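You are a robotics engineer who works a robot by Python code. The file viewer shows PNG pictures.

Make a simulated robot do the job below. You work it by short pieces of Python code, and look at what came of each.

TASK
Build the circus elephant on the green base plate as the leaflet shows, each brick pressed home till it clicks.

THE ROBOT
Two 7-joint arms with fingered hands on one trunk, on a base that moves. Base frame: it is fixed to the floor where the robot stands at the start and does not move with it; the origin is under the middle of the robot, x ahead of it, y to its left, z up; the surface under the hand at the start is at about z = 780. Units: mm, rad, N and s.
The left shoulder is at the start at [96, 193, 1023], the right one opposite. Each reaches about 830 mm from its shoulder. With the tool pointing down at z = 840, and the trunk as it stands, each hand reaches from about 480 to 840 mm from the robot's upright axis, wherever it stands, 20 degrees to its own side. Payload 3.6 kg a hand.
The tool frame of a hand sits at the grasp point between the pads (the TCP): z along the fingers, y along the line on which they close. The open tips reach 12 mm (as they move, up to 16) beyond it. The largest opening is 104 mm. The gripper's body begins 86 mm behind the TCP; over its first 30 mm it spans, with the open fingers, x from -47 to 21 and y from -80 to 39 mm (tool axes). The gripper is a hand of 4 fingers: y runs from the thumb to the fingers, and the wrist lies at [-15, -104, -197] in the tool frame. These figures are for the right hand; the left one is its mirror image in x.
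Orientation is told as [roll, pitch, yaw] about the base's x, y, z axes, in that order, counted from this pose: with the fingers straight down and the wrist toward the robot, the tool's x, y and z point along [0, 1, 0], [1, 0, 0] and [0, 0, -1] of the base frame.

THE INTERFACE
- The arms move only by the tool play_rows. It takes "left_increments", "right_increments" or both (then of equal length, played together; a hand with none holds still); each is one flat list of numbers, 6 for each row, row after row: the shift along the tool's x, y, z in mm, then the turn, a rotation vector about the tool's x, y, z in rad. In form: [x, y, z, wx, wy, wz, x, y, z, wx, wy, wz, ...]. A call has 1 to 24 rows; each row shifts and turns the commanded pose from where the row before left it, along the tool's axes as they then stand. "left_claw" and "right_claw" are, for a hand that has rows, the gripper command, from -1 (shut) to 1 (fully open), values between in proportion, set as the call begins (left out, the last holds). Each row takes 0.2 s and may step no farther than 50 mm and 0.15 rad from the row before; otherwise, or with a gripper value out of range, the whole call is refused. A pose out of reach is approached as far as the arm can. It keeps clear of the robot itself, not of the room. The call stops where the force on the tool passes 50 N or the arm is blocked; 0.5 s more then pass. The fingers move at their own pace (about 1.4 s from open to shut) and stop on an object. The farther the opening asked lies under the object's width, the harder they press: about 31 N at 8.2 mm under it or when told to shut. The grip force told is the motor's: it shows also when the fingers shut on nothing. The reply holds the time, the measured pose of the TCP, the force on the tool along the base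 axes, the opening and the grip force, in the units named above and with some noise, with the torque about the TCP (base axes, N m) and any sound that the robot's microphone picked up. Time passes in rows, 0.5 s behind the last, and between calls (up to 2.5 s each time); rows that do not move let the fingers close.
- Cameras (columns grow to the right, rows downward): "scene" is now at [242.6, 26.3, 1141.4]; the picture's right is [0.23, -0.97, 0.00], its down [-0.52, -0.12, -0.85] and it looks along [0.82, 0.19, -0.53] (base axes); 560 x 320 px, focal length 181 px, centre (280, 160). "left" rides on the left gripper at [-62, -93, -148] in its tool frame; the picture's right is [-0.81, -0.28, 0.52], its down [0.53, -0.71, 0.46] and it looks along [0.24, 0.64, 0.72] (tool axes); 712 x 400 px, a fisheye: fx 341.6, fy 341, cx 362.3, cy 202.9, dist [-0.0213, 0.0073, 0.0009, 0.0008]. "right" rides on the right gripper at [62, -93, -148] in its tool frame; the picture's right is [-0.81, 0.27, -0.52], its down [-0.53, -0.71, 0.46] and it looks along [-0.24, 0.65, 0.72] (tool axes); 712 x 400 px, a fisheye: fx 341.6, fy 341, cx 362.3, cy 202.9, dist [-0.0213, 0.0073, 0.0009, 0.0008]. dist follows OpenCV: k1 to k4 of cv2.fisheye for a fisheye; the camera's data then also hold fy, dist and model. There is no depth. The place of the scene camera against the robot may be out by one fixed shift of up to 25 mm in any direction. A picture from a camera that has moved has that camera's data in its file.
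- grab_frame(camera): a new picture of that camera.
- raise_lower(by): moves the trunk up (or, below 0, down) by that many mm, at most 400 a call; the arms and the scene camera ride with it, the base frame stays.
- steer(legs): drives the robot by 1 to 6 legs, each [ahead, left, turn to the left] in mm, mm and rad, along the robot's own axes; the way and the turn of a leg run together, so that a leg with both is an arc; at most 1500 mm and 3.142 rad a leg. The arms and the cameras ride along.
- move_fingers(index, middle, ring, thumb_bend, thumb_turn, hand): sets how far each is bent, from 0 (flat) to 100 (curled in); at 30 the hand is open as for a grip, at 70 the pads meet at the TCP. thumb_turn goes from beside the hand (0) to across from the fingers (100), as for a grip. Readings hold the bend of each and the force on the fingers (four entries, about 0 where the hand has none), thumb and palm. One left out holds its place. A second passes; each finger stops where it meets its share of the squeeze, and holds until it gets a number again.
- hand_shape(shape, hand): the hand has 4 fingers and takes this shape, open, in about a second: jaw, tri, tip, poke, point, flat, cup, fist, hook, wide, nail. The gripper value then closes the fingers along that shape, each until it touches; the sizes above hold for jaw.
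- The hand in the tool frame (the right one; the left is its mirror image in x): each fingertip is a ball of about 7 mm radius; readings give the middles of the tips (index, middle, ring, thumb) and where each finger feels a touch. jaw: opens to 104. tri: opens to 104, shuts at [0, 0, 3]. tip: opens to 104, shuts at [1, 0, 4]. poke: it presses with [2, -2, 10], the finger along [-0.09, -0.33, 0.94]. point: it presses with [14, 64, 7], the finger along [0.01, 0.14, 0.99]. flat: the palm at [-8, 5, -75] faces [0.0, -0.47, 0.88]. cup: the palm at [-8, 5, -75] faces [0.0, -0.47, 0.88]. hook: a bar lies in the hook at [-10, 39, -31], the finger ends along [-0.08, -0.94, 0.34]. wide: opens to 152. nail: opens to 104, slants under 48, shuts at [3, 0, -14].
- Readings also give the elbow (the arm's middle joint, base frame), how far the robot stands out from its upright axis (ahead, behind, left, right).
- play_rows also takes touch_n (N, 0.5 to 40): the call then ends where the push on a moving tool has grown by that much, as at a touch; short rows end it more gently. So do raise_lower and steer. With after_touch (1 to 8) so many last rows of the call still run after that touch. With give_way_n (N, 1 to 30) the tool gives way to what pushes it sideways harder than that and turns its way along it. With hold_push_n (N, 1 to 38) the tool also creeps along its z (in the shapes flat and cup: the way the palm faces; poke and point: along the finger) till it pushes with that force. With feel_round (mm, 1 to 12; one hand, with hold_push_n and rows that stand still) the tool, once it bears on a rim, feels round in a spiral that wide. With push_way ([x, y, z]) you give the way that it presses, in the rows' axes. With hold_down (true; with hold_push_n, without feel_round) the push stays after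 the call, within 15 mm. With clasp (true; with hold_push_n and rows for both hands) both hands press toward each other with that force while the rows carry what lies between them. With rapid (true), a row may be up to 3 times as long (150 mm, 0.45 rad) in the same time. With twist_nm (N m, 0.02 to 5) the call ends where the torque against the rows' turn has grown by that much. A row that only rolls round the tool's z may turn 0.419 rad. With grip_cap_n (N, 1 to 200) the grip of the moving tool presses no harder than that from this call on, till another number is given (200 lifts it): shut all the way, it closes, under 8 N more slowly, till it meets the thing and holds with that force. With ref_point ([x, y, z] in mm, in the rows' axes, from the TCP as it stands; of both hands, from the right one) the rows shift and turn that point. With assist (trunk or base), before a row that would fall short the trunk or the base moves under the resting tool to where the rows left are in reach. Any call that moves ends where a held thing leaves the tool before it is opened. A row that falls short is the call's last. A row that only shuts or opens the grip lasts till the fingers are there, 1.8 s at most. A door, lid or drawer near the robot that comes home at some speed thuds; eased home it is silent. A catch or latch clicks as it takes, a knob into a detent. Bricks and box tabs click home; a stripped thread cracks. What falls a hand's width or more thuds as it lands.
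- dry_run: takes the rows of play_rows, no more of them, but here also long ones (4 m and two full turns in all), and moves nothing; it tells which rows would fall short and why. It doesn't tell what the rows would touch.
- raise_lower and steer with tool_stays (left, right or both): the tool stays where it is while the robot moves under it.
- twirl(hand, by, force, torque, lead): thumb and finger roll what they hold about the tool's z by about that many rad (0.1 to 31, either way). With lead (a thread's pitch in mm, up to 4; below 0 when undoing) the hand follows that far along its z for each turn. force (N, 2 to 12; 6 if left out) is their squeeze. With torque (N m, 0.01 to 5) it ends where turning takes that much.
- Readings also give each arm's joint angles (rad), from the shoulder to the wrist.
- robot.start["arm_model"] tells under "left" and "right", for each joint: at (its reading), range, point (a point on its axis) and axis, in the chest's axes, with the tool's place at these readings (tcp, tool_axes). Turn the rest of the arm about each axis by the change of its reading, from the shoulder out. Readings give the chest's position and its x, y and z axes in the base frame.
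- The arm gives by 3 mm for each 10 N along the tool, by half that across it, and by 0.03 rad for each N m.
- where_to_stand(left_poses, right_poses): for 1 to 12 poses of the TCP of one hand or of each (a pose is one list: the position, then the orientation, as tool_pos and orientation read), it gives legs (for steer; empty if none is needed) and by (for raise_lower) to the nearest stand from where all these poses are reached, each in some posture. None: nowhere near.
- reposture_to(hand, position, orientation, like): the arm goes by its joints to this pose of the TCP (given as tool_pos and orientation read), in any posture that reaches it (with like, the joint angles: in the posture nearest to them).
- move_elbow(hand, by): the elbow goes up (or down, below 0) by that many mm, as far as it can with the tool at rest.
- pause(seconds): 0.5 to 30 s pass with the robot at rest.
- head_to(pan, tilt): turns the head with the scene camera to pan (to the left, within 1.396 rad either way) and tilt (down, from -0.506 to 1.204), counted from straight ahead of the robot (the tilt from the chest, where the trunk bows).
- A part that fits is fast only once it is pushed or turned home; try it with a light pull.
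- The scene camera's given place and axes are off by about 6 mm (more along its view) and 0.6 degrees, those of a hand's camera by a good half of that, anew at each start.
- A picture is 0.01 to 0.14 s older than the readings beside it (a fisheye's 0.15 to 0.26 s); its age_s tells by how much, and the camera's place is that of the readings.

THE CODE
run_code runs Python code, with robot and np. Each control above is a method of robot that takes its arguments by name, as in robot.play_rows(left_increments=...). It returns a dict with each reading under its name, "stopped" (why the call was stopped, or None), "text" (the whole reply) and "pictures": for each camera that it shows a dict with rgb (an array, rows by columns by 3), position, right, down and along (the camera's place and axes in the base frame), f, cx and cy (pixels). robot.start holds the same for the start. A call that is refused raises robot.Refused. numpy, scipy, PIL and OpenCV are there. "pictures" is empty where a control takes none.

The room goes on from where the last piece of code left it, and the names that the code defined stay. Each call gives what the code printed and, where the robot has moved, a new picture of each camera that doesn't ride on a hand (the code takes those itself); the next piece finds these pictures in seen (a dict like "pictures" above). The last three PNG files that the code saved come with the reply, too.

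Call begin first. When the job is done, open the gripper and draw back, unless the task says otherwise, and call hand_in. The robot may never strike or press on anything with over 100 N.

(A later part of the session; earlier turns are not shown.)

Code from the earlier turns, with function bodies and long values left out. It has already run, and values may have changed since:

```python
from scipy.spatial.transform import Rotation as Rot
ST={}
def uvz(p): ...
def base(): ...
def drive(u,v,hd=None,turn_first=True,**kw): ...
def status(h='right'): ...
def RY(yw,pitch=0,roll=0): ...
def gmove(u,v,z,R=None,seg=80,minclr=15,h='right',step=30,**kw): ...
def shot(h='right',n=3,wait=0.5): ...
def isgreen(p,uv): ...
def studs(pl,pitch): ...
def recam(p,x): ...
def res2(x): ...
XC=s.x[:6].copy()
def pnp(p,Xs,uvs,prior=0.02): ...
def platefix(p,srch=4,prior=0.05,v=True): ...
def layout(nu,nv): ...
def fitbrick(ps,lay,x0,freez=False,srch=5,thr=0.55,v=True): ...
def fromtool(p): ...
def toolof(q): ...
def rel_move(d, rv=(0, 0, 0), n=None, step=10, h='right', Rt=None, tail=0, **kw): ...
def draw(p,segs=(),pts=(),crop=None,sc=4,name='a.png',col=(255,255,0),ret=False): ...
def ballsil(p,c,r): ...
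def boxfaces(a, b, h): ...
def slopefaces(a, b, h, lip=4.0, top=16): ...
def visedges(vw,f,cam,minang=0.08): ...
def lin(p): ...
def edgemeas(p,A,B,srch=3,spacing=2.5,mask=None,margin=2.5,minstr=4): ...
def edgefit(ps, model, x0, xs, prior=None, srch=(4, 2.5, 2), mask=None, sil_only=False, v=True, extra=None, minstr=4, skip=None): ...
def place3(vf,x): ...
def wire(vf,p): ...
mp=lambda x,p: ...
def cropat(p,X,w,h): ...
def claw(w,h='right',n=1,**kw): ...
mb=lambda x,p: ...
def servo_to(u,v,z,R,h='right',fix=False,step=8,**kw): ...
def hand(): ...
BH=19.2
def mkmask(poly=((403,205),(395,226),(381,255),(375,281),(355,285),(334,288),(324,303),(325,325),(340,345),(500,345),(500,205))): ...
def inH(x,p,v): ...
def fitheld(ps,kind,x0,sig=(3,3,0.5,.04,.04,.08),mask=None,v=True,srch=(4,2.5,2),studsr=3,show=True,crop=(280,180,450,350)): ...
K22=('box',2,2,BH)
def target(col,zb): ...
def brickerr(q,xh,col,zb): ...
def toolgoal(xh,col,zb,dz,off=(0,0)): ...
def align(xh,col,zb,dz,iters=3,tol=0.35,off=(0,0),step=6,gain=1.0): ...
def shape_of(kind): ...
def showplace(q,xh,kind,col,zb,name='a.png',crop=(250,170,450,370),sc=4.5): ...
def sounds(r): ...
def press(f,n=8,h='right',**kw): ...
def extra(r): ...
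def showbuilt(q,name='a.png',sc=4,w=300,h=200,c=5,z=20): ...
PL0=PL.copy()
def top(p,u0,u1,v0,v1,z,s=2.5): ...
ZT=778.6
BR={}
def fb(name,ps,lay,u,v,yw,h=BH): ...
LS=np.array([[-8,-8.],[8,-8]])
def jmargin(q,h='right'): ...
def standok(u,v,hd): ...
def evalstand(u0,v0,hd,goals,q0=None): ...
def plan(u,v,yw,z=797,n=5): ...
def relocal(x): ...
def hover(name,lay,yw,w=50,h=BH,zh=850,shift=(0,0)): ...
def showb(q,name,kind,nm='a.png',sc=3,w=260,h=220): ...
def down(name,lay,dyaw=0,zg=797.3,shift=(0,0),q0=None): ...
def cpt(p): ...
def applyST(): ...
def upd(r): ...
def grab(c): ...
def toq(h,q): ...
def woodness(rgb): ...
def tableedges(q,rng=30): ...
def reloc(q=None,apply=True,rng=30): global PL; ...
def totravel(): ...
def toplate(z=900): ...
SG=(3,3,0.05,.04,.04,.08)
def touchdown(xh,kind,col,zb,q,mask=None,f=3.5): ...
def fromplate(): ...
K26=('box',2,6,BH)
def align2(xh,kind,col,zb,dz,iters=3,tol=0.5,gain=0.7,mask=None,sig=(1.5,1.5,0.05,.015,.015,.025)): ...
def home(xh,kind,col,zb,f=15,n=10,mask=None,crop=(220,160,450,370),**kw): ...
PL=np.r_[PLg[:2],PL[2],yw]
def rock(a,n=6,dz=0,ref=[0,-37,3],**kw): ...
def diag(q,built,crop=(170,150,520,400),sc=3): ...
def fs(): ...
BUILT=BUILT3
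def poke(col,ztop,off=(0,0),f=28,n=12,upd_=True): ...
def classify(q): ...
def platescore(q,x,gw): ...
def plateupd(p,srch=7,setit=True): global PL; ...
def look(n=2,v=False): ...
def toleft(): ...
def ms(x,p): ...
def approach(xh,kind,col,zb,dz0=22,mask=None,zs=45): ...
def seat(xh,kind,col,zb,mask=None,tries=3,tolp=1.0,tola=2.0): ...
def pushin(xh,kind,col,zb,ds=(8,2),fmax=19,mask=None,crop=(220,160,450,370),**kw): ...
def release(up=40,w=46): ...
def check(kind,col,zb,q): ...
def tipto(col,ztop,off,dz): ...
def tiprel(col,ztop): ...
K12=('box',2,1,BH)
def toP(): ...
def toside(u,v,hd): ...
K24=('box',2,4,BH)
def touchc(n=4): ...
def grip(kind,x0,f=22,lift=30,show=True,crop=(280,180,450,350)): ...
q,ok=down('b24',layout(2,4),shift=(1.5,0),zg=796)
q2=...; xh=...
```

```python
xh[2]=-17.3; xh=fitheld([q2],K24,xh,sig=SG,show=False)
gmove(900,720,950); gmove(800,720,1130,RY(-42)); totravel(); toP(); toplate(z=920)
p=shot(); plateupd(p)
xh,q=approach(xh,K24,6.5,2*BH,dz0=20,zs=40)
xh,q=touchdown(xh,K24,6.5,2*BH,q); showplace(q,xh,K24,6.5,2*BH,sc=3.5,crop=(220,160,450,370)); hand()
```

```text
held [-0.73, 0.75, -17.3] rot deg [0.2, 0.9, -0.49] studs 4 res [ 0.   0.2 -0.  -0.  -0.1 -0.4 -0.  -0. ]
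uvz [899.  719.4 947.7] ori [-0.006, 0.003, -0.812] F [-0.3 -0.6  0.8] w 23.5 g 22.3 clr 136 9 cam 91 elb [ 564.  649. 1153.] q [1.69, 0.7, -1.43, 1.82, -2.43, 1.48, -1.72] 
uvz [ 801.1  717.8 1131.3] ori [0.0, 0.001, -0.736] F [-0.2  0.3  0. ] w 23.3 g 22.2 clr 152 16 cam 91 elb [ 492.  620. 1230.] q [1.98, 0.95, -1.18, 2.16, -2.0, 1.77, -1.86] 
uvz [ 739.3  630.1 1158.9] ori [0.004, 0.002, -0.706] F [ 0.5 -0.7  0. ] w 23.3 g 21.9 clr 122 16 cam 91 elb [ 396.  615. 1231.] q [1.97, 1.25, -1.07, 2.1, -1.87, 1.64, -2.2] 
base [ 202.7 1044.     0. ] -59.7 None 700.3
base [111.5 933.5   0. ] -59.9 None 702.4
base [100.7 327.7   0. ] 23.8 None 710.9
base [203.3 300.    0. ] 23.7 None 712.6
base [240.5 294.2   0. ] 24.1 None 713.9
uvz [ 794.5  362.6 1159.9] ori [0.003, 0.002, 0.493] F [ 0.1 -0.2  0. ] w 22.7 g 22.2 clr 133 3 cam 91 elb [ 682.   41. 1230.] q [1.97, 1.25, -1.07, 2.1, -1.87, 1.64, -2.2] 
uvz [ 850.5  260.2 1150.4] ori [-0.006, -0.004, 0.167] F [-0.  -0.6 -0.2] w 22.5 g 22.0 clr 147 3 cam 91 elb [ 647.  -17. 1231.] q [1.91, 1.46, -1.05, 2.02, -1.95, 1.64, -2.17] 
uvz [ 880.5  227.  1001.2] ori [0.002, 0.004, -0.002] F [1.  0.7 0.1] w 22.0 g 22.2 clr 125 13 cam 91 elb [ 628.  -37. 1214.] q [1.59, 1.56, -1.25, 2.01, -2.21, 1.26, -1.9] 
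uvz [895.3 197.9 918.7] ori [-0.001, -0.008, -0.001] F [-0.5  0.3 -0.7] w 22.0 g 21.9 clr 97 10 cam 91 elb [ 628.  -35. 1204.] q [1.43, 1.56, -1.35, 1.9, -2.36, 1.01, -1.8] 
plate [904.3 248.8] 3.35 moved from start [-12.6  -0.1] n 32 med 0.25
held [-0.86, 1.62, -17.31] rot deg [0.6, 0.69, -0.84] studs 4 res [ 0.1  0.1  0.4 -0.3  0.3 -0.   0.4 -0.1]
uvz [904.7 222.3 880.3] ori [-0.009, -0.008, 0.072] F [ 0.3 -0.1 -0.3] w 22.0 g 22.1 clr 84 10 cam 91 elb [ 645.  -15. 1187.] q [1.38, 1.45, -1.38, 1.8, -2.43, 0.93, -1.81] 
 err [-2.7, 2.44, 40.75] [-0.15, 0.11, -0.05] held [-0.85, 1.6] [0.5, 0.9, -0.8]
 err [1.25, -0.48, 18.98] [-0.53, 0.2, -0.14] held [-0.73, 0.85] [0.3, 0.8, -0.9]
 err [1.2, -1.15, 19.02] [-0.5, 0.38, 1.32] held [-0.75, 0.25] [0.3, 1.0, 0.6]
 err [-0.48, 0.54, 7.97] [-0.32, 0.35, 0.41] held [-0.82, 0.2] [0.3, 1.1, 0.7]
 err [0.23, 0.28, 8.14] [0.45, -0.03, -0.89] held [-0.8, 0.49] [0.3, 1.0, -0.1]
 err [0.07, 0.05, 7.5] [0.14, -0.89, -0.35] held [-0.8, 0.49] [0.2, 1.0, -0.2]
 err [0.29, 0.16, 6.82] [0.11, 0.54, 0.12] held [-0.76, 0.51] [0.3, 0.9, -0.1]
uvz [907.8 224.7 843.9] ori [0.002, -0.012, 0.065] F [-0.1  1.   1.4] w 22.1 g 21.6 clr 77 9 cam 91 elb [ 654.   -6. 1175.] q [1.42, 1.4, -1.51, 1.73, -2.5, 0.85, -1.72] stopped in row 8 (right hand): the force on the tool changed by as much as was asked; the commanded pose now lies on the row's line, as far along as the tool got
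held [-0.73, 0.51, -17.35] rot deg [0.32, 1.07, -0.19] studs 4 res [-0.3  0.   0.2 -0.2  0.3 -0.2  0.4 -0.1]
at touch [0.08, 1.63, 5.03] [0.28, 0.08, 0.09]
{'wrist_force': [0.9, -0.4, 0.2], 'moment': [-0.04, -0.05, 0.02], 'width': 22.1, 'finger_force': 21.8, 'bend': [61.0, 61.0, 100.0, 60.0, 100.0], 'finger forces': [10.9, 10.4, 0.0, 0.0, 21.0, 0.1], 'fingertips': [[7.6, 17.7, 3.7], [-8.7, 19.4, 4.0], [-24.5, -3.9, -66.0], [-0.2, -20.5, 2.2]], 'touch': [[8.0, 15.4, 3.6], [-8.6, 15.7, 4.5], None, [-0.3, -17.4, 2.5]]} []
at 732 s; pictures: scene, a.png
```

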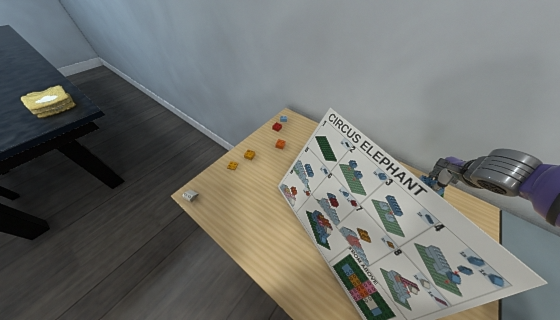

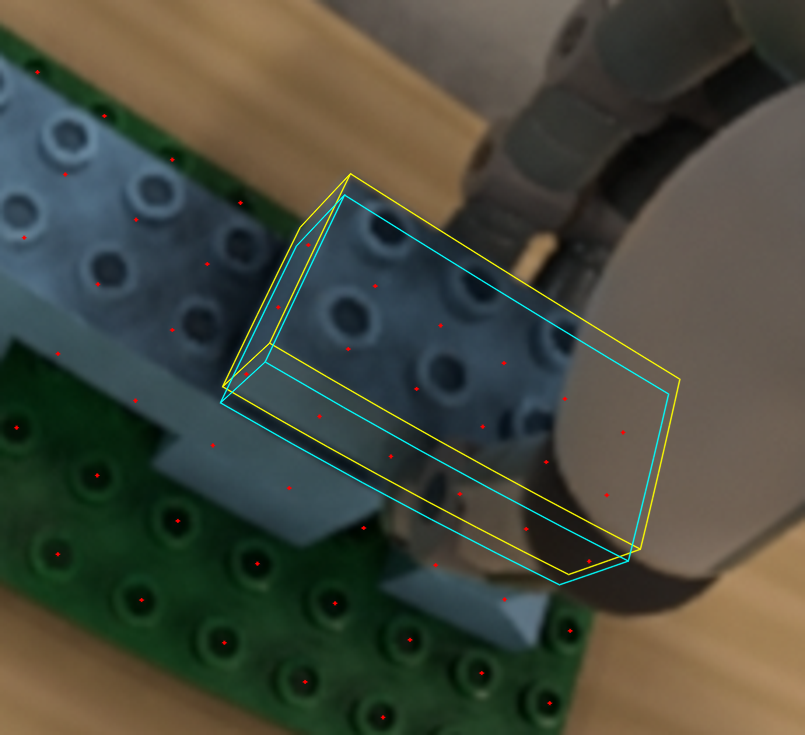

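```python
def touchdown(xh,kind,col,zb,q,mask=None,f=3.5):
    e,a=brickerr(q,xh,col,zb)
    r=rel_move([-0.5*e[0],-0.5*e[1]-0.7,-1.0],n=1); r=rel_move([0,0,-(e[2]+0)],step=0.8,touch_n=f)
    q=look(); xh2=fitheld([q],kind,xh,sig=SG,show=False,mask=mask); e,a=brickerr(q,xh2,col,zb); print('at touch',e.round(2).tolist(),a.round(2).tolist(),bool(r['stopped']),ST['right_mean force'])
    return xh2,q
xh,q,ok=seat(xh,K24,6.5,2*BH)
if ok: r,xh,q=pushin(xh,K24,6.5,2*BH,ds=(6,2,2),fmax=17)
else: showplace(q,xh,K24,6.5,2*BH,sc=3.5)
```

```text
err [1.35, 0.33, 7.66] [0.2, 0.8, 0.63] held [-0.75, 0.25] [0.2, 1.1, 0.4]
 err [-1.05, 0.35, 6.89] [-0.49, 0.1, 0.15] held [-0.74, 0.2] [0.0, 1.1, 0.4]
 err [0.51, -0.19, 6.82] [-0.17, 0.17, 0.24] held [-0.78, 0.24] [0.1, 1.2, 0.5]
held [-0.84, 0.81, -17.37] rot deg [0.2, 0.77, 0.78] studs 4 res [-0.3 -0.1  0.1 -0.1  0.2 -0.3  0.4 -0.2]
at touch [-0.79, 0.47, 4.77] [-0.05, -1.1, 0.16] True [-0.23, -0.05, -0.22]
F [0.6, -0.3, 8.5] 22.4
F [-2.8, -1.5, 12.6] 22.7
F [-0.5, -0.2, 12.2] 23.2
uvz [907.4 223.6 841.9] ori [0.002, -0.025, 0.055] F [-0.4 -0.3 12.2] w 23.2 g 22.1 clr 74 9 cam 91 elb [ 653.   -7. 1173.] q [1.4, 1.4, -1.51, 1.73, -2.54, 0.85, -1.68] 
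{'wrist_force': [-0.5, -0.2, 12.2], 'moment': [0.06, 0.05, -0.02], 'width': 23.2, 'finger_force': 22.1, 'bend': [62.0, 62.0, 100.0, 59.0, 100.0], 'finger forces': [12.6, 9.9, 0.0, 0.0, 23.5, 0.1], 'fingertips': [[8.7, 16.6, 3.1], [-9.3, 18.1, 3.6], [-24.5, -3.9, -66.0], [0.1, -21.9, 2.9]], 'touch': [[9.1, 14.1, 3.1], [-9.1, 14.2, 2.4], None, [-0.1, -17.1, 3.4]]} []
held [-0.5, 0.55, -17.37] rot deg [0.9, 0.47, 0.77] studs 4 res [-0.5 -0.1  0.1  0.   0.  -0.1  0.2  0.1]
pressed [0.38, 0.29, 2.27] [0.76, -1.3, 0.14] [-1.07, -0.64, 13.48]
at 740 s; pictures: scene, a.png
```

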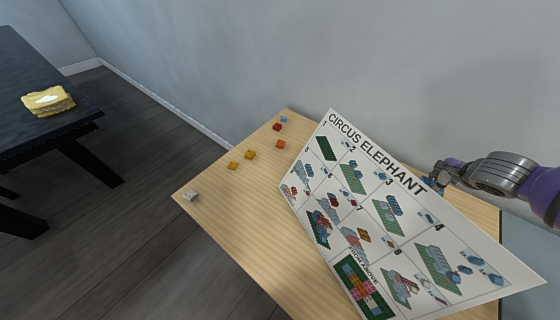

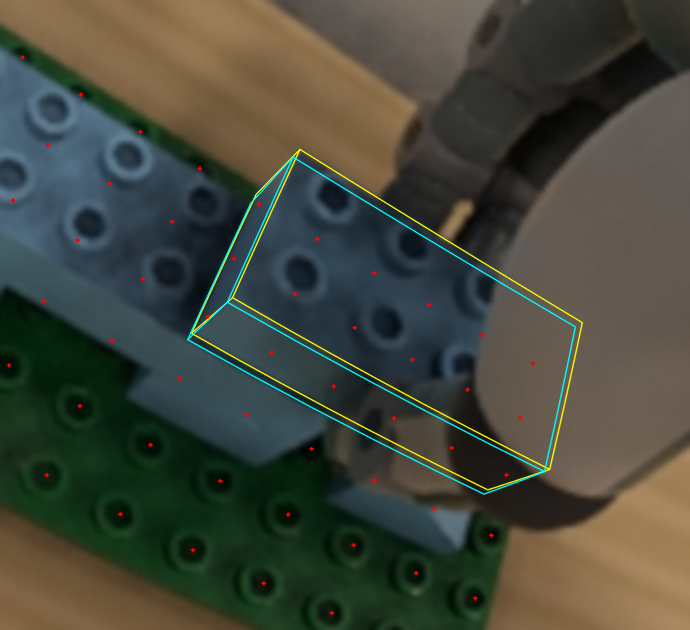

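```python
r,xh,q=pushin(xh,K24,6.5,2*BH,ds=(2,2,1.5,1.5),fmax=20,grip_cap_n=26)
```

```text
F [-4.1, -0.9, 14.2] 23.0
F [-3.2, -0.8, 16.0] 23.0
F [-2.5, -1.2, 18.9] 23.1
>>> HEARD click
F [-2.5, 0.0, 20.0] 23.3
uvz [907.7 223.4 838.6] ori [0.005, -0.03, 0.057] F [-2.4 -0.7 20. ] w 23.3 g 25.7 clr 72 9 cam 91 elb [ 651.   -2. 1171.] q [1.39, 1.39, -1.51, 1.72, -2.55, 0.84, -1.67] 
{'wrist_force': [-2.5, 0.0, 20.0], 'moment': [-0.01, 0.11, -0.01], 'width': 23.3, 'finger_force': 25.7, 'bend': [62.0, 63.0, 100.0, 59.0, 100.0], 'finger forces': [13.3, 13.1, 0.0, 0.0, 29.8, 0.1], 'fingertips': [[7.6, 17.2, 3.2], [-9.8, 18.2, 3.5], [-24.5, -3.9, -66.0], [-1.1, -21.4, 2.8]], 'touch': [[7.9, 13.5, 2.8], [-9.9, 14.2, 3.5], None, [-0.9, -16.6, 3.3]]} [('heard', 'click')]
held [0.11, -0.33, -17.37] rot deg [0.54, 1.05, 0.94] studs 4 res [-0.6  0.1  0.  -0.2 -0.3 -0.2  0.2  0.2]
pressed [0.86, 0.06, -1.03] [0.57, -1.44, 0.3] [-3.19, 0.5, 20.27]
at 743 s; pictures: scene, a.png
```

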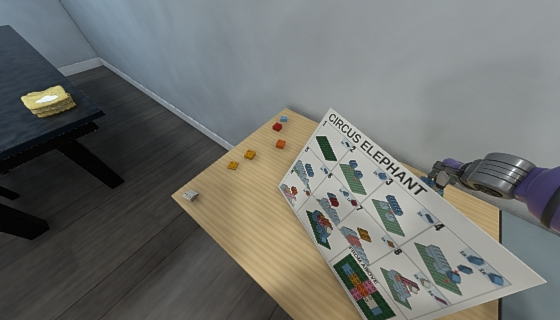

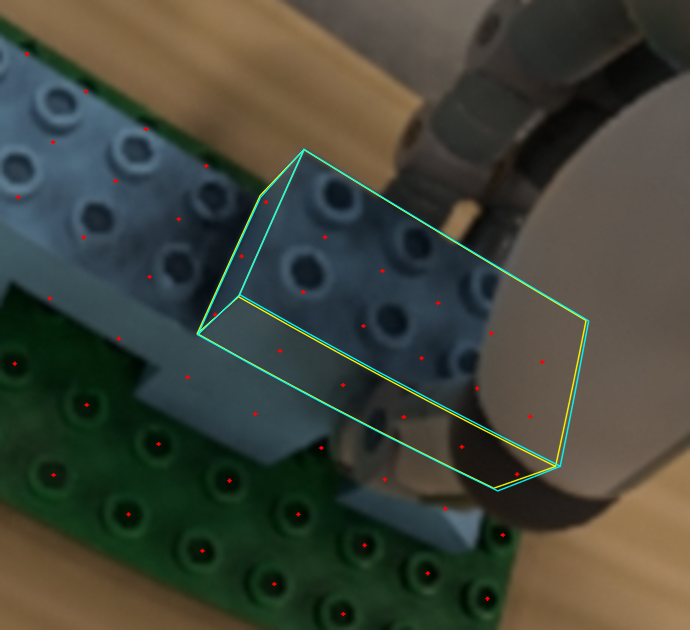

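```python
release(up=45); BUILT.append((K24,6.5,2*BH))
gmove(895,185,910,RY(0)); q=look(); check(K24,6.5,2*BH,q); print(PL-PL0,np.degrees(PL[3])); showbuilt(q,sc=2.5,w=320,h=240,z=35,name='b.png')
fromplate(); claw(50,n=3)
o=evalstand(520,1160,-58,[(860,792,797,-85.5)])[0]; print(np.round(o[:4],2).tolist(),np.round(o[4],2).tolist())
toside(520,1160,-58)
gmove(760,740,1110,RY(-65)); gmove(840,790,950,RY(-85))
BR['r22'][3]-=np.pi/2
q,ok=hover('r22',layout(2,2),-85.5); showb(q,'r22',K22,w=360,h=260,sc=2)
```

```text
open 45.2 [0.2, 0.5, -0.1] [0.0, 0.0, 0.0, 0.0, 0.1, 0.0]
None [0.0, 0.0, 0.0, 0.0, 0.0, 0.1]
uvz [895.1 184.1 910.5] ori [0.004, -0.002, -0.001] F [-0.1  0.5  2.1] w 45.2 g 0.1 clr 97 10 cam 91 elb [ 620.  -41. 1213.] q [1.46, 1.58, -1.42, 1.88, -2.36, 0.95, -1.81] 
check 6.5 38.4 du,dv [ 0.1 -0.1] yaw -0.1
[-12.5  -1.7   0.    0.1] 3.789646940295934
uvz [875.4 225.3 999.2] ori [-0.001, 0.007, -0.003] F [-0.9 -0.8  0.2] w 45.2 g 0.1 clr 119 13 cam 91 elb [ 627.  -37. 1216.] q [1.58, 1.57, -1.24, 2.03, -2.21, 1.27, -1.88] 
uvz [ 833.9  259.6 1149.3] ori [0.001, -0.004, 0.21] F [ 0.2 -0.1  0.2] w 45.2 g 0.0 clr 150 3 cam 91 elb [ 639.  -24. 1228.] q [1.8, 1.49, -0.94, 2.08, -1.92, 1.63, -2.18] 
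uvz [ 794.5  360.  1157.9] ori [0.001, -0.003, 0.506] F [-0.6  0.4 -0.6] w 45.2 g 0.1 clr 131 3 cam 91 elb [ 683.   38. 1225.] q [1.91, 1.25, -1.01, 2.09, -1.88, 1.64, -2.22] 
[0.0, 197.92, 0.19, 91.23] [1.99, 0.01, -2.37, 1.53, -2.04, 1.25, -0.62]
base [134.3 403.3   0. ] 23.8 None 759.2
base [103.1 888.9   0. ] -10.0 None 764.9
base [ 199.9 1040.7    0. ] -59.5 None 769.4
base [ 511.5 1154.3    0. ] -58.1 None 773.3
uvz [ 651.3  613.8 1157.3] ori [0.005, -0.002, -0.923] F [-0.3  0.4  0.2] w 48.6 g 0.1 clr 151 16 cam 91 elb [ 319.  681. 1226.] q [1.91, 1.25, -1.01, 2.09, -1.88, 1.64, -2.22] 
uvz [ 761.   738.7 1109.2] ori [-0.003, 0.006, -1.135] F [-0.5  0.4  0.3] w 48.6 g 0.0 clr 158 16 cam 91 elb [ 470.  664. 1260.] q [2.13, 0.76, -1.42, 2.18, -1.98, 1.84, -1.45] 
uvz [839.6 790.1 948.8] ori [-0.008, -0.001, -1.488] F [-0.1  0.7  0. ] w 48.6 g 0.0 clr 186 16 cam 91 elb [ 599.  716. 1214.] q [1.98, 0.32, -1.81, 1.86, -2.12, 1.78, -0.86] 
uvz [859.4 792.7 931.2] ori [-0.001, -0.006, -1.493] F [-0.   0.1  0. ] w 48.6 g 0.1 clr 196 16 cam 91 elb [ 616.  725. 1202.] q [1.95, 0.26, -1.83, 1.75, -2.15, 1.74, -0.87] 
uvz [848.7 799.  850.6] ori [0.004, 0.0, -1.496] F [ 0.4  0.6 -1.2] w 48.6 g 0.0 clr 200 16 cam 91 elb [ 615.  735. 1157.] q [1.81, 0.24, -1.93, 1.7, -2.28, 1.65, -0.79] 
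fit [861.19, 792.61, 801.8] yaw -85.33 n 3 rms 0.08
at 782 s; pictures: scene, b.png, a.png
```

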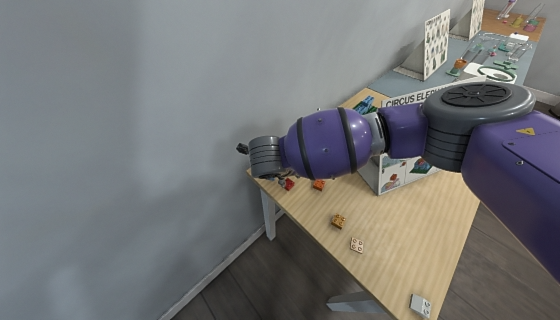

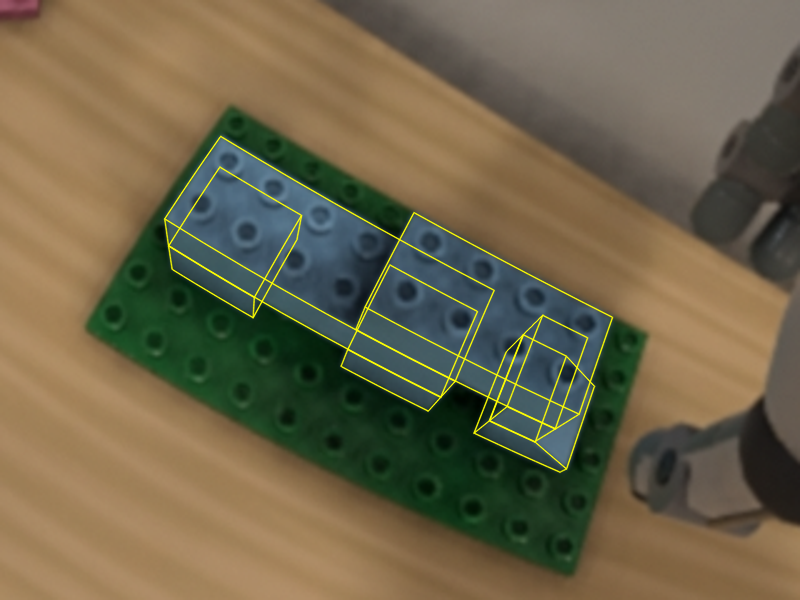

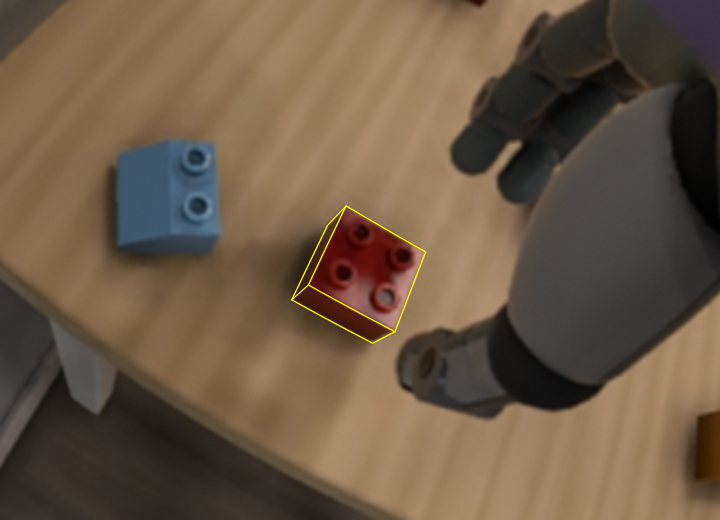

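```python
q,ok=down('r22',layout(2,2),shift=(1.5,0),zg=796)
if ok: xh,q2=grip(K22,[-1.5,0,0,0,0,0],f=22)
```

```text
fit [860.86, 790.65, 801.8] yaw -87.28 n 3 rms 0.53
uvz [859.4 789.4 794.2] ori [-0.001, -0.005, -1.487] F [0.6 0.6 0.9] w 48.6 g 0.0 clr 196 9 cam 91 elb [ 623.  749. 1128.] q [1.72, 0.18, -1.98, 1.51, -2.35, 1.53, -0.82] 
tool [861.3 789.1 794.1] [ -0.1  -0.3 -85.1] brick [861.  789.2]
{'wrist_force': [0.0, 0.3, -0.4], 'moment': [0.0, 0.0, 0.01], 'width': 24.1, 'finger_force': 22.0, 'bend': [60.0, 61.0, 100.0, 60.0, 100.0], 'finger forces': [10.8, 9.6, 0.0, 0.0, 20.2, 0.1], 'fingertips': [[9.5, 19.4, 4.0], [-9.0, 19.8, 3.8], [-25.0, -3.5, -65.7], [-0.4, -20.5, 3.0]], 'touch': [[8.5, 14.3, 3.5], [-8.7, 15.6, 3.9], None, [0.2, -16.3, 3.1]]} []
touch centre -0.4687500000000002
held [-0.41, 0.2, -15.91] rot deg [-0.48, 1.03, 0.19] studs 2 res [ 0.1  0.2  0.6 -0.3]
at 795 s; pictures: scene, a.png
```

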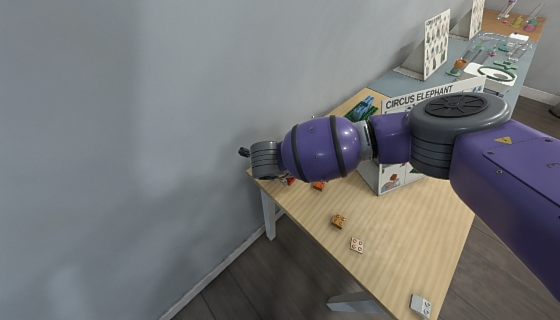

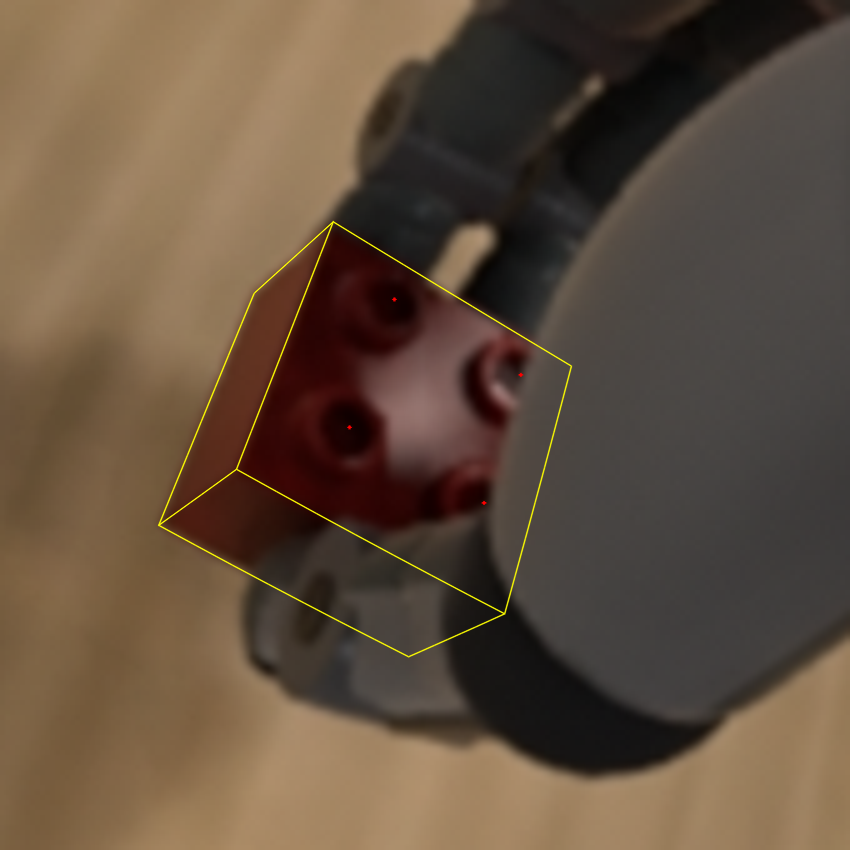

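```python
def align2(xh,kind,col,zb,dz,iters=3,tol=0.5,gain=0.7,mask=None,sig=(1.5,1.5,0.05,.015,.015,.03),off=(0,0)):
    for i in range(iters+1):
        q=look(); xh=fitheld([q],kind,xh,sig=sig,show=False,mask=mask,v=False); e,a=brickerr(q,xh,col,zb); print(' err',e.round(2).tolist(),a.round(2).tolist(),'held',xh[:2].round(2).tolist(),np.degrees(xh[3:]).round(1).tolist())
        if i==iters or (np.hypot(e[0]-off[0],e[1]-off[1])<tol and abs(e[2]-dz)<1.5 and abs(a).max()<0.9): break
        tg,Rg=toolgoal(xh,col,zb,dz,off); t,Rt=toolof(q); d=uvz(tg-t); g=gain if np.linalg.norm(d)<4 else 1
        r=rel_move(d*g,uvz(Rot.from_matrix(Rg@Rt.T).as_rotvec())*g,step=4,Rt=Rt,touch_n=3)
        if r['stopped']: print(r['stopped'][:60]); q=look(); break
    return xh,q
def approach_adj(xh,kind,col,zb,hn=BH,side=1,mask=None):
    q=look(); xh=fitheld([q],kind,xh,sig=SG,show=False,mask=mask)
    tg,Rg=toolgoal(xh,col,zb,hn+25,(0,3*side)); assert gmove(*uvz(tg),Rg)
    xh,q=align2(xh,kind,col,zb,hn+9,iters=2,mask=mask,off=(0,2.5*side),tol=1)
    xh,q=align2(xh,kind,col,zb,8,iters=1,mask=mask,off=(0,2.0*side))
    xh,q=align2(xh,kind,col,zb,7.5,iters=4,mask=mask,off=(0,0.3*side),tol=0.6)
    return xh,q
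gmove(840,790,950); gmove(750,730,1120,RY(-65)); totravel(); toP(); toplate(z=930)
p=shot(); plateupd(p)
xh,q=approach_adj(xh,K22,3.5,2*BH)
xh,q=touchdown(xh,K22,3.5,2*BH,q); showplace(q,xh,K22,3.5,2*BH,sc=3.5,crop=(220,160,450,370)); hand(); status()
```

```text
uvz [837.5 791.6 950.5] ori [-0.001, -0.005, -1.487] F [ 0.4 -0.5 -0.3] w 22.7 g 22.5 clr 188 16 cam 91 elb [ 598.  714. 1214.] q [1.99, 0.32, -1.82, 1.87, -2.12, 1.78, -0.85] 
uvz [ 752.   731.8 1118.5] ori [-0.008, -0.005, -1.138] F [0.4 0.7 0.7] w 22.7 g 22.2 clr 159 16 cam 91 elb [ 450.  673. 1302.] q [2.34, 0.8, -1.63, 2.2, -1.89, 1.72, -1.42] 
uvz [ 653.   614.2 1158.3] ori [0.003, 0.004, -0.931] F [-0.6  0.6  0.2] w 22.9 g 22.1 clr 151 16 cam 91 elb [ 305.  688. 1265.] q [2.36, 1.29, -1.52, 2.09, -1.81, 1.51, -2.17] 
base [ 200.2 1046.5    0. ] -59.9 None 806.6
base [108.9 933.5   0. ] -59.9 None 808.9
base [121.8 335.7   0. ] 25.3 None 817.4
base [206.9 298.6   0. ] 25.0 None 819.1
base [242. 302.   0.] 25.1 None 820.4
uvz [ 794.6  373.  1156.9] ori [0.006, 0.004, 0.52] F [-0.6 -0.2  0.2] w 23.0 g 22.2 clr 132 16 cam 91 elb [ 679.   36. 1265.] q [2.36, 1.29, -1.52, 2.09, -1.81, 1.51, -2.17] 
uvz [ 850.5  258.7 1150.8] ori [0.002, -0.001, 0.177] F [-0.3 -0.2  0.7] w 23.0 g 21.7 clr 152 3 cam 91 elb [ 643.  -19. 1239.] q [2.32, 1.51, -1.48, 2.03, -1.92, 1.6, -2.17] 
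uvz [880.5 224.9 999.5] ori [-0.001, -0.001, 0.001] F [ 0.2 -0.   0.3] w 23.0 g 21.8 clr 125 13 cam 91 elb [ 628.  -33. 1216.] q [2.0, 1.6, -1.67, 2.02, -2.21, 1.25, -1.9] 
uvz [894.9 199.3 929.7] ori [-0.002, -0.001, 0.001] F [ 0.2 -1.7 -0.4] w 23.0 g 22.0 clr 104 10 cam 91 elb [ 627.  -39. 1214.] q [1.86, 1.6, -1.76, 1.92, -2.33, 1.02, -1.83] 
plate [904.  247.6] 3.83 moved from start [-12.8  -1.2] n 29 med 0.17
held [-0.35, 0.05, -15.91] rot deg [0.01, 1.03, 0.2] studs 2 res [ 0.1 -0.1  0.4 -0. ]
uvz [901.6 275.2 883.4] ori [-0.004, -0.016, 0.06] F [-0.1  0.4  0.6] w 23.1 g 22.5 clr 76 10 cam 91 elb [ 671.   16. 1193.] q [1.77, 1.36, -1.78, 1.82, -2.45, 1.0, -1.66] 
 err [-1.77, 5.14, 43.89] [-0.45, -0.46, -0.13] held [-0.31, 0.13] [0.2, 1.0, 0.2]
 err [-0.69, 2.92, 29.2] [0.09, 0.18, 0.03] held [-0.42, 0.1] [0.1, 1.3, 0.3]
 err [-0.83, 3.2, 28.99] [0.31, 0.46, 0.06] held [-0.4, 0.09] [0.1, 1.3, 0.3]
 err [1.23, 2.08, 7.46] [0.11, 0.3, 0.04] held [-0.5, 0.23] [0.4, 1.3, 0.4]
 err [1.41, 2.19, 7.71] [0.2, 0.41, 0.04] held [-0.47, 0.21] [0.4, 1.2, 0.3]
 err [0.01, 0.93, 7.5] [-0.05, -0.31, -0.03] held [-0.48, 0.26] [0.5, 1.4, 0.4]
 err [-0.05, 1.13, 7.73] [0.01, -0.31, -0.16] held [-0.52, 0.29] [0.6, 1.5, 0.2]
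 err [0.33, 0.27, 6.87] [0.06, 0.14, -0.23] held [-0.5, 0.41] [0.8, 1.4, 0.1]
held [-0.61, -0.09, -15.94] rot deg [0.15, 1.78, 0.47] studs 2 res [ 0.2  0.1  0.2 -0.3]
at touch [-0.64, 0.39, 3.43] [-0.47, 0.71, -0.22] True [-0.35, 0.04, 0.51]
{'wrist_force': [-0.5, 0.1, 0.9], 'moment': [-0.02, 0.01, -0.04], 'width': 23.1, 'finger_force': 21.6, 'bend': [61.0, 61.0, 100.0, 59.0, 100.0], 'finger forces': [12.1, 10.1, 0.0, 0.0, 22.5, 0.0], 'fingertips': [[8.5, 19.7, 3.8], [-9.4, 18.8, 2.8], [-25.0, -3.5, -65.7], [-0.2, -20.8, 3.7]], 'touch': [[7.1, 15.1, 4.3], [-9.0, 15.4, 2.7], None, [-0.4, -16.2, 2.9]]} []
uvz [901.9 268.7 842.3] ori [-0.002, -0.015, 0.059] F [-0.5 -0.   0.9] w 23.1 g 21.6 clr 66 10 cam 91 elb [ 674.   24. 1185.] q [1.68, 1.32, -1.8, 1.74, -2.53, 0.92, -1.58]
at 840 s; pictures: scene, a.png
```

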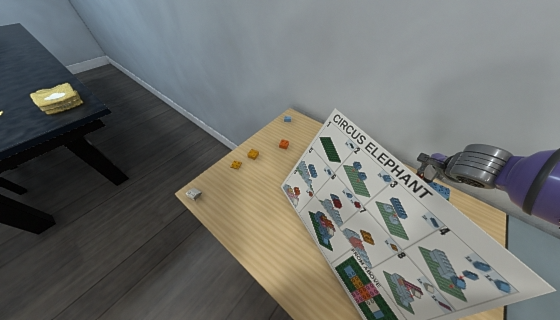

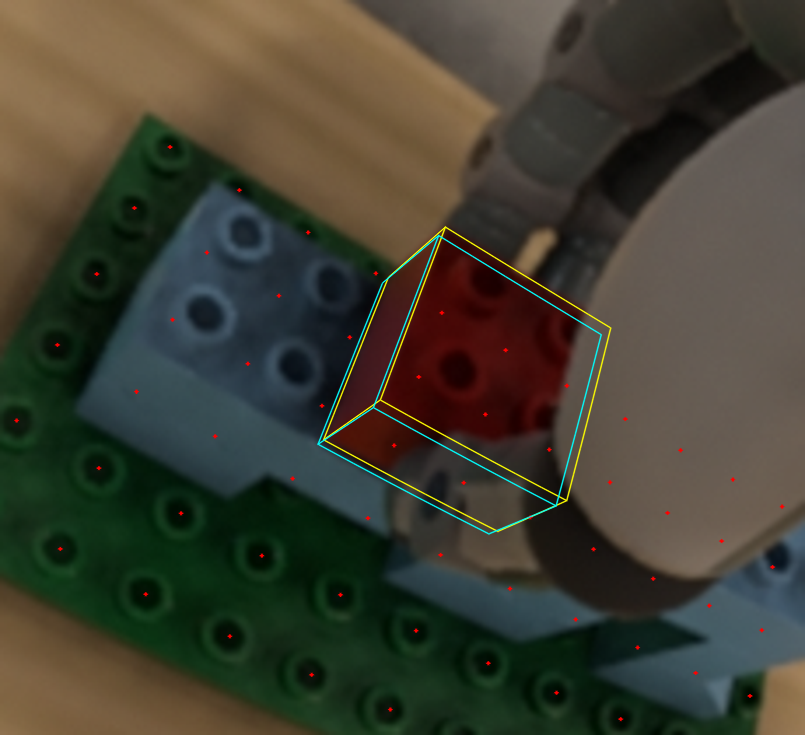

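```python
r,xh,q=pushin(xh,K22,3.5,2*BH,ds=(6,2,2,1.5,1.5,1.5),fmax=17)
```

```text
F [-2.2, 0.7, 9.4] 23.5
>>> HEARD click
F [-2.0, -1.9, 10.3] 23.2
uvz [903.3 270.4 838.3] ori [0.0, -0.017, 0.06] F [-1.4 -2.4 10.3] w 23.2 g 21.7 clr 65 10 cam 91 elb [ 677.   30. 1179.] q [1.66, 1.31, -1.8, 1.73, -2.54, 0.9, -1.57] 
{'wrist_force': [-2.0, -1.9, 10.3], 'moment': [-0.01, 0.09, -0.03], 'width': 23.2, 'finger_force': 21.7, 'bend': [62.0, 61.0, 100.0, 59.0, 100.0], 'finger forces': [11.7, 9.7, 0.0, 0.0, 23.9, 0.0], 'fingertips': [[7.3, 17.2, 3.8], [-7.9, 19.2, 4.8], [-25.0, -3.5, -65.7], [-0.2, -20.8, 3.7]], 'touch': [[7.9, 15.0, 3.1], [-9.2, 14.3, 2.8], None, [0.3, -17.0, 3.3]]} [('heard', 'click')]
held [-0.36, -0.11, -15.94] rot deg [0.65, 0.96, 0.59] studs 2 res [ 0.3 -0.1  0.6 -0. ]
pressed [0.09, 0.19, -0.23] [0.17, -0.37, -0.17] [-2.17, -1.68, 9.64]
at 842 s; pictures: scene, a.png
```

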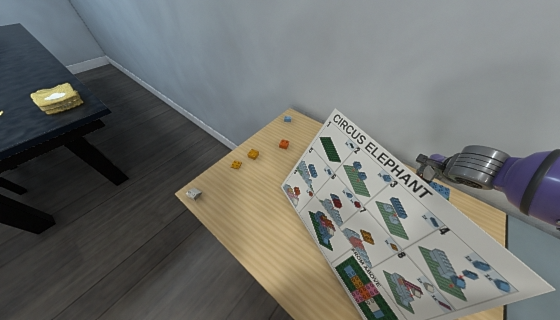

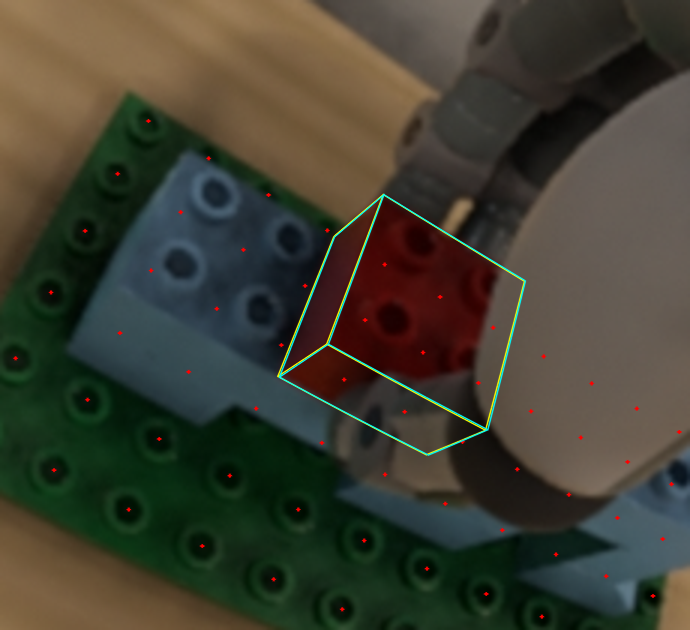

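```python
release(up=45); BUILT.append((K22,3.5,2*BH))
gmove(895,200,910,RY(0)); q=look(); check(K22,3.5,2*BH,q); print(PL-PL0,np.degrees(PL[3]))
fromplate(); upd(robot.hand_shape(shape='tip',hand='right')); claw(50,n=3)
o=evalstand(520,1150,-48,[(927,809,797,-52)])[0]; print(np.round(o[:4],2).tolist(),np.round(o[4],2).tolist())
toside(520,1150,-48)
gmove(820,760,1110,RY(-48)); gmove(905,810,950,RY(-52))
KS=('slope',0)
q,ok=hover('tail',LS,-52.2); showb(q,'tail',KS,w=360,h=260,sc=2)
```

```text
open 44.9 [0.9, -0.6, 0.5] [0.0, 0.1, 0.0, 0.0, 0.0, 0.0]
None [0.0, 0.0, 0.0, 0.0, 0.0, 0.1]
uvz [896.3 196.9 911.8] ori [0.007, 0.002, 0.006] F [0.1 0.5 0.3] w 44.9 g 0.1 clr 98 10 cam 91 elb [ 629.  -35. 1210.] q [1.75, 1.59, -1.7, 1.89, -2.35, 0.96, -1.8] 
check 3.5 38.4 du,dv [0.1 0.2] yaw -0.1
[-12.4  -3.7   0.    0.1] 4.324385580235147
uvz [874.2 223.7 999.2] ori [-0.004, 0.004, -0.006] F [-0.2 -0.7  0.8] w 44.9 g 0.1 clr 119 13 cam 91 elb [ 623.  -41. 1217.] q [1.85, 1.61, -1.52, 2.05, -2.21, 1.26, -1.88] 
uvz [ 832.2  258.7 1149.4] ori [0.0, -0.003, 0.211] F [ 0.5  0.4 -0.4] w 44.9 g 0.1 clr 152 3 cam 91 elb [ 636.  -28. 1232.] q [2.05, 1.54, -1.19, 2.1, -1.9, 1.61, -2.17] 
uvz [ 794.   374.8 1160.7] ori [0.003, 0.003, 0.523] F [-0.  -0.2  0.8] w 44.9 g 0.1 clr 135 3 cam 91 elb [ 691.   48. 1238.] q [2.04, 1.26, -1.14, 2.08, -1.86, 1.62, -2.2] 
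[0.0, 197.42, 0.2, 91.23] [1.99, 0.21, -2.37, 1.62, -2.36, 1.06, -0.91]
base [128.8 394.7   0. ] 24.9 None 859.6
base [108.6 892.5   0. ] -10.4 None 865.3
base [ 199.6 1043.9    0. ] -59.5 None 870.0
base [ 522.7 1151.5    0. ] -48.6 None 874.1
uvz [ 748.5  641.  1162. ] ori [0.003, 0.001, -0.752] F [-0.   0.1 -0.5] w 49.2 g 0.1 clr 126 16 cam 91 elb [ 407.  649. 1235.] q [2.04, 1.26, -1.14, 2.08, -1.85, 1.61, -2.21] 
uvz [ 822.   761.1 1109.1] ori [-0.004, -0.005, -0.839] F [ 0.4  0.  -0.6] w 49.2 g 0.0 clr 178 16 cam 91 elb [ 525.  651. 1228.] q [1.98, 0.87, -1.25, 2.22, -2.04, 1.82, -1.68] 
uvz [902.9 811.3 948.8] ori [0.0, 0.004, -0.91] F [-0.   0.5 -0.2] w 49.2 g 0.1 clr 171 6 cam 91 elb [ 617.  690. 1154.] q [1.73, 0.55, -1.52, 1.97, -2.43, 1.68, -1.44] 
uvz [927.8 808.  930.6] ori [-0.001, -0.002, -0.91] F [ 0.4 -0.1 -0.1] w 49.2 g 0.1 clr 165 6 cam 91 elb [ 627.  699. 1142.] q [1.71, 0.5, -1.54, 1.85, -2.47, 1.62, -1.46] 
uvz [913.5 806.9 850.7] ori [-0.002, 0.003, -0.918] F [ 0.8 -0.2 -0.5] w 49.2 g 0.1 clr 161 6 cam 91 elb [ 616.  705. 1107.] q [1.59, 0.5, -1.64, 1.8, -2.61, 1.5, -1.39] 
fit [928.67, 809.86, 801.8] yaw -54.02 n 2 rms 0.01
at 882 s; pictures: scene, a.png
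```

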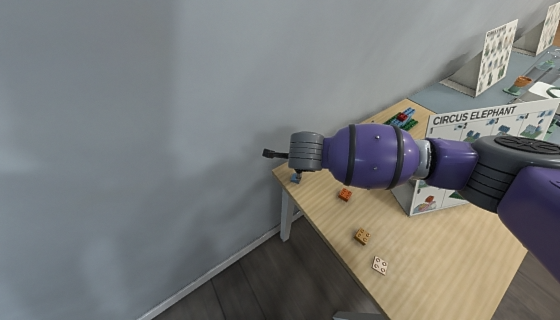

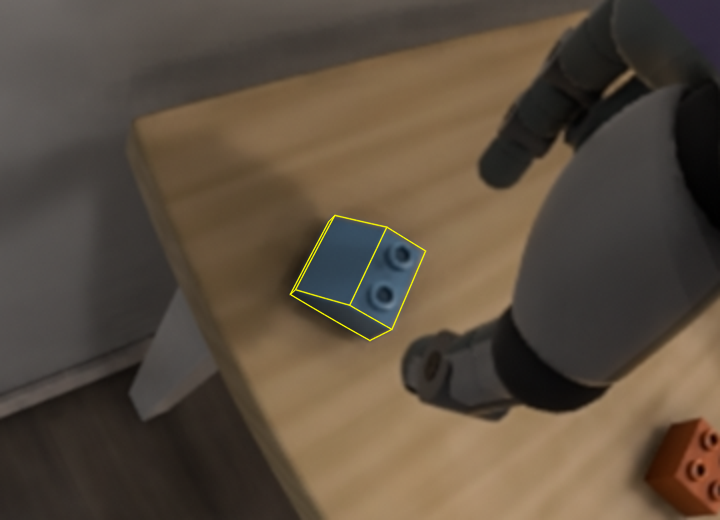

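```python
q,ok=down('tail',LS,shift=(0,0),zg=794.5)
if ok: xh,q2=grip(KS,[0.5,0,0,0,0,0],f=20)
```

```text
fit [929.23, 809.04, 801.8] yaw -52.82 n 2 rms 0.06
uvz [928.6 809.  794.8] ori [-0.001, -0.001, -0.945] F [ 0.9  0.1 -0.2] w 49.2 g 0.0 clr 159 6 cam 91 elb [ 628.  731. 1082.] q [1.5, 0.41, -1.68, 1.6, -2.69, 1.4, -1.35] 
tool [930.4 810.4 793.7] [ -0.1  -0.1 -54.1] brick [929.2 809. ]
{'wrist_force': [0.0, 0.2, 1.2], 'moment': [-0.01, 0.01, -0.02], 'width': 22.9, 'finger_force': 20.3, 'bend': [60.0, 100.0, 100.0, 59.0, 100.0], 'finger forces': [18.5, 0.0, 0.0, 0.1, 18.5, 0.0], 'fingertips': [[0.4, 18.1, 4.1], [-9.2, -3.0, -59.0], [-25.7, -3.6, -66.1], [0.7, -20.9, 2.4]], 'touch': [[-0.5, 15.4, 3.8], None, None, [1.0, -16.9, 3.3]]} []
touch centre -0.5000000000000002
held [0.38, -1.58, -16.04] rot deg [0.97, 0.91, -2.21] studs 0 res []
at 896 s; pictures: scene, a.png
```

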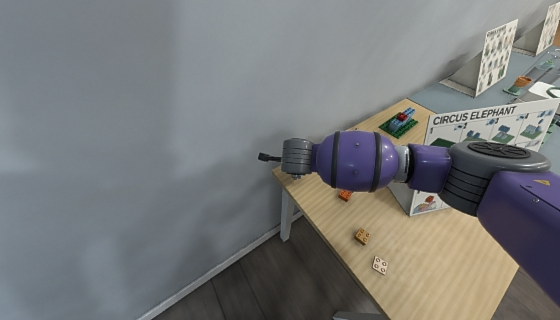

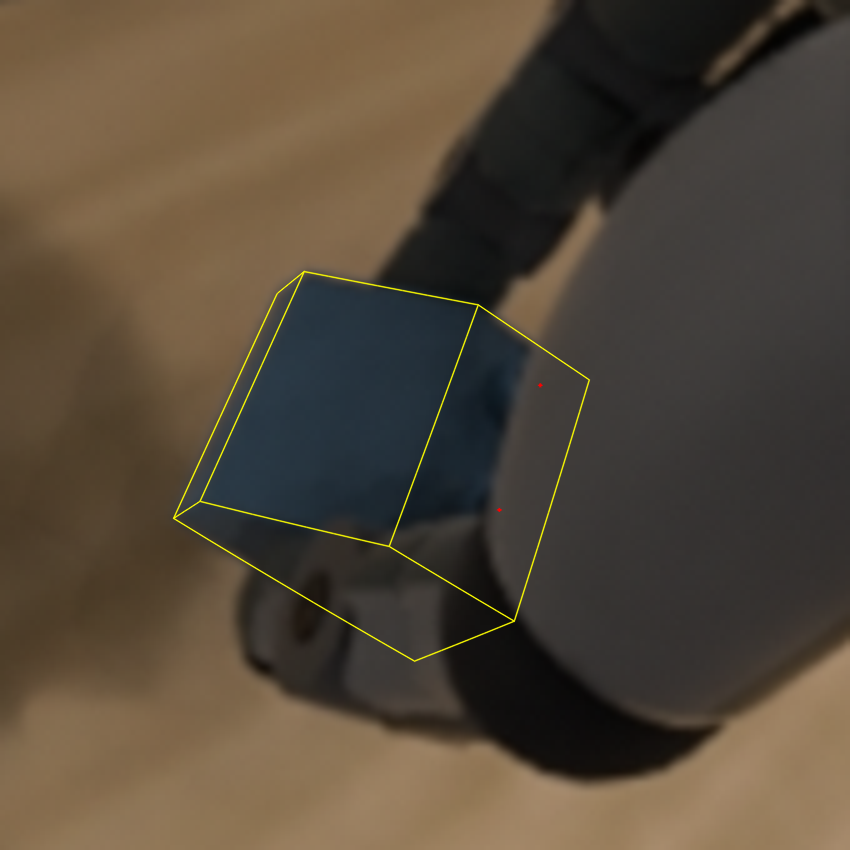

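```python
xh[2]=-15.6; xh=fitheld([q2],KS,xh,sig=SG,show=False)
gmove(905,810,950); gmove(800,750,1120,RY(-48)); totravel(); toP(); toplate(z=930)
p=shot(); plateupd(p)
xh,q=approach_adj(xh,KS,1.5,2*BH)
showplace(q,xh,KS,1.5,2*BH,sc=4.5,crop=(270,180,450,350)); hand(); status()
```

```text
held [0.05, -1.45, -15.6] rot deg [1.0, 1.24, -2.34] studs 0 res []
uvz [905.8 808.1 950.7] ori [0.001, -0.001, -0.945] F [0.1 0.  0.3] w 22.3 g 19.9 clr 170 6 cam 91 elb [ 618.  693. 1151.] q [1.74, 0.54, -1.52, 1.95, -2.43, 1.7, -1.41] 
uvz [ 798.1  750.8 1118.4] ori [0.003, 0.0, -0.837] F [0.1 1.1 0. ] w 22.3 g 19.5 clr 168 16 cam 91 elb [ 499.  645. 1233.] q [2.01, 0.96, -1.24, 2.27, -1.99, 1.8, -1.7] 
uvz [ 748.5  641.1 1160.9] ori [0.003, -0.001, -0.765] F [-1.3 -0.6 -0.5] w 22.3 g 20.1 clr 127 16 cam 91 elb [ 407.  648. 1236.] q [2.02, 1.25, -1.12, 2.09, -1.86, 1.63, -2.2] 
base [ 201.4 1048.8    0. ] -60.0 None 907.5
base [108.2 928.3   0. ] -59.8 None 909.5
base [108.3 330.    0. ] 24.5 None 917.5
base [206.9 298.7   0. ] 25.0 None 919.3
base [242.9 301.    0. ] 24.6 None 920.5
uvz [ 797.1  370.7 1160.7] ori [0.003, 0.0, 0.509] F [ 0.7 -0.  -0.4] w 22.6 g 20.0 clr 133 3 cam 91 elb [ 689.   43. 1237.] q [2.02, 1.25, -1.12, 2.09, -1.87, 1.63, -2.19] 
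uvz [ 849.7  260.  1150.3] ori [0.0, 0.001, 0.174] F [0.4 0.6 0.5] w 22.6 g 20.1 clr 147 3 cam 91 elb [ 650.  -20. 1231.] q [1.96, 1.49, -1.1, 2.05, -1.93, 1.64, -2.16] 
uvz [ 878.2  226.9 1000.1] ori [-0.006, -0.001, 0.004] F [-0.1  0.9  0.4] w 22.6 g 19.8 clr 122 13 cam 91 elb [ 632.  -40. 1218.] q [1.64, 1.59, -1.31, 2.04, -2.22, 1.27, -1.87] 
uvz [896.3 199.  931.2] ori [-0.001, -0.004, -0.005] F [ 0.1  0.  -0.9] w 22.6 g 19.7 clr 106 10 cam 91 elb [ 629.  -38. 1213.] q [1.5, 1.59, -1.4, 1.93, -2.34, 1.03, -1.81] 
plate [904.4 246.8] 4.23 moved from start [-12.5  -2. ] n 26 med 0.13
held [0.79, -2.52, -15.6] rot deg [-3.0, 0.36, -0.95] studs 0 res []
uvz [897.6 305.6 882.4] ori [0.055, -0.002, 0.09] F [0.5 0.4 0.2] w 22.1 g 19.5 clr 70 10 cam 91 elb [ 677.   25. 1175.] q [1.56, 1.31, -1.52, 1.81, -2.44, 1.02, -1.68] 
 err [-2.12, 3.35, 43.83] [4.08, 0.58, 0.56] held [0.76, -2.04] [1.3, 0.9, -0.3]
 err [0.1, 2.43, 28.4] [1.26, 0.12, 0.6] held [0.67, -1.82] [2.3, 1.0, 0.1]
 err [0.18, 3.12, 27.08] [0.57, 0.01, 0.12] held [0.67, -1.81] [2.4, 1.0, 0.1]
 err [0.16, 2.92, 27.35] [0.85, 0.25, 0.3] held [0.62, -1.76] [2.6, 1.1, 0.2]
 err [0.81, 1.13, 8.35] [-0.38, -0.36, 0.75] held [0.78, -2.21] [2.3, 1.2, 1.3]
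 err [1.09, 1.11, 8.64] [-0.35, -0.04, 0.83] held [0.78, -2.17] [2.2, 1.3, 1.4]
 err [0.01, 0.82, 7.58] [-0.33, -0.31, -0.31] held [0.71, -1.88] [2.3, 1.2, 0.7]
{'wrist_force': [-0.7, 0.7, -0.4], 'moment': [-0.03, 0.01, 0.02], 'width': 22.1, 'finger_force': 20.4, 'bend': [60.0, 100.0, 100.0, 60.0, 100.0], 'finger forces': [18.3, 0.0, 0.0, 0.0, 18.3, 0.1], 'fingertips': [[0.4, 18.1, 4.1], [-9.2, -3.0, -59.0], [-25.7, -3.6, -66.1], [1.0, -20.9, 2.9]], 'touch': [[0.0, 15.6, 3.5], None, None, [-0.8, -15.9, 2.7]]} []
uvz [900.  304.7 846.4] ori [-0.04, -0.023, 0.058] F [-0.9  0.5 -0.4] w 22.1 g 20.4 clr 52 10 cam 91 elb [ 688.   48. 1158.] q [1.5, 1.21, -1.55, 1.74, -2.56, 1.08, -1.62]
at 936 s; pictures: scene, a.png
```

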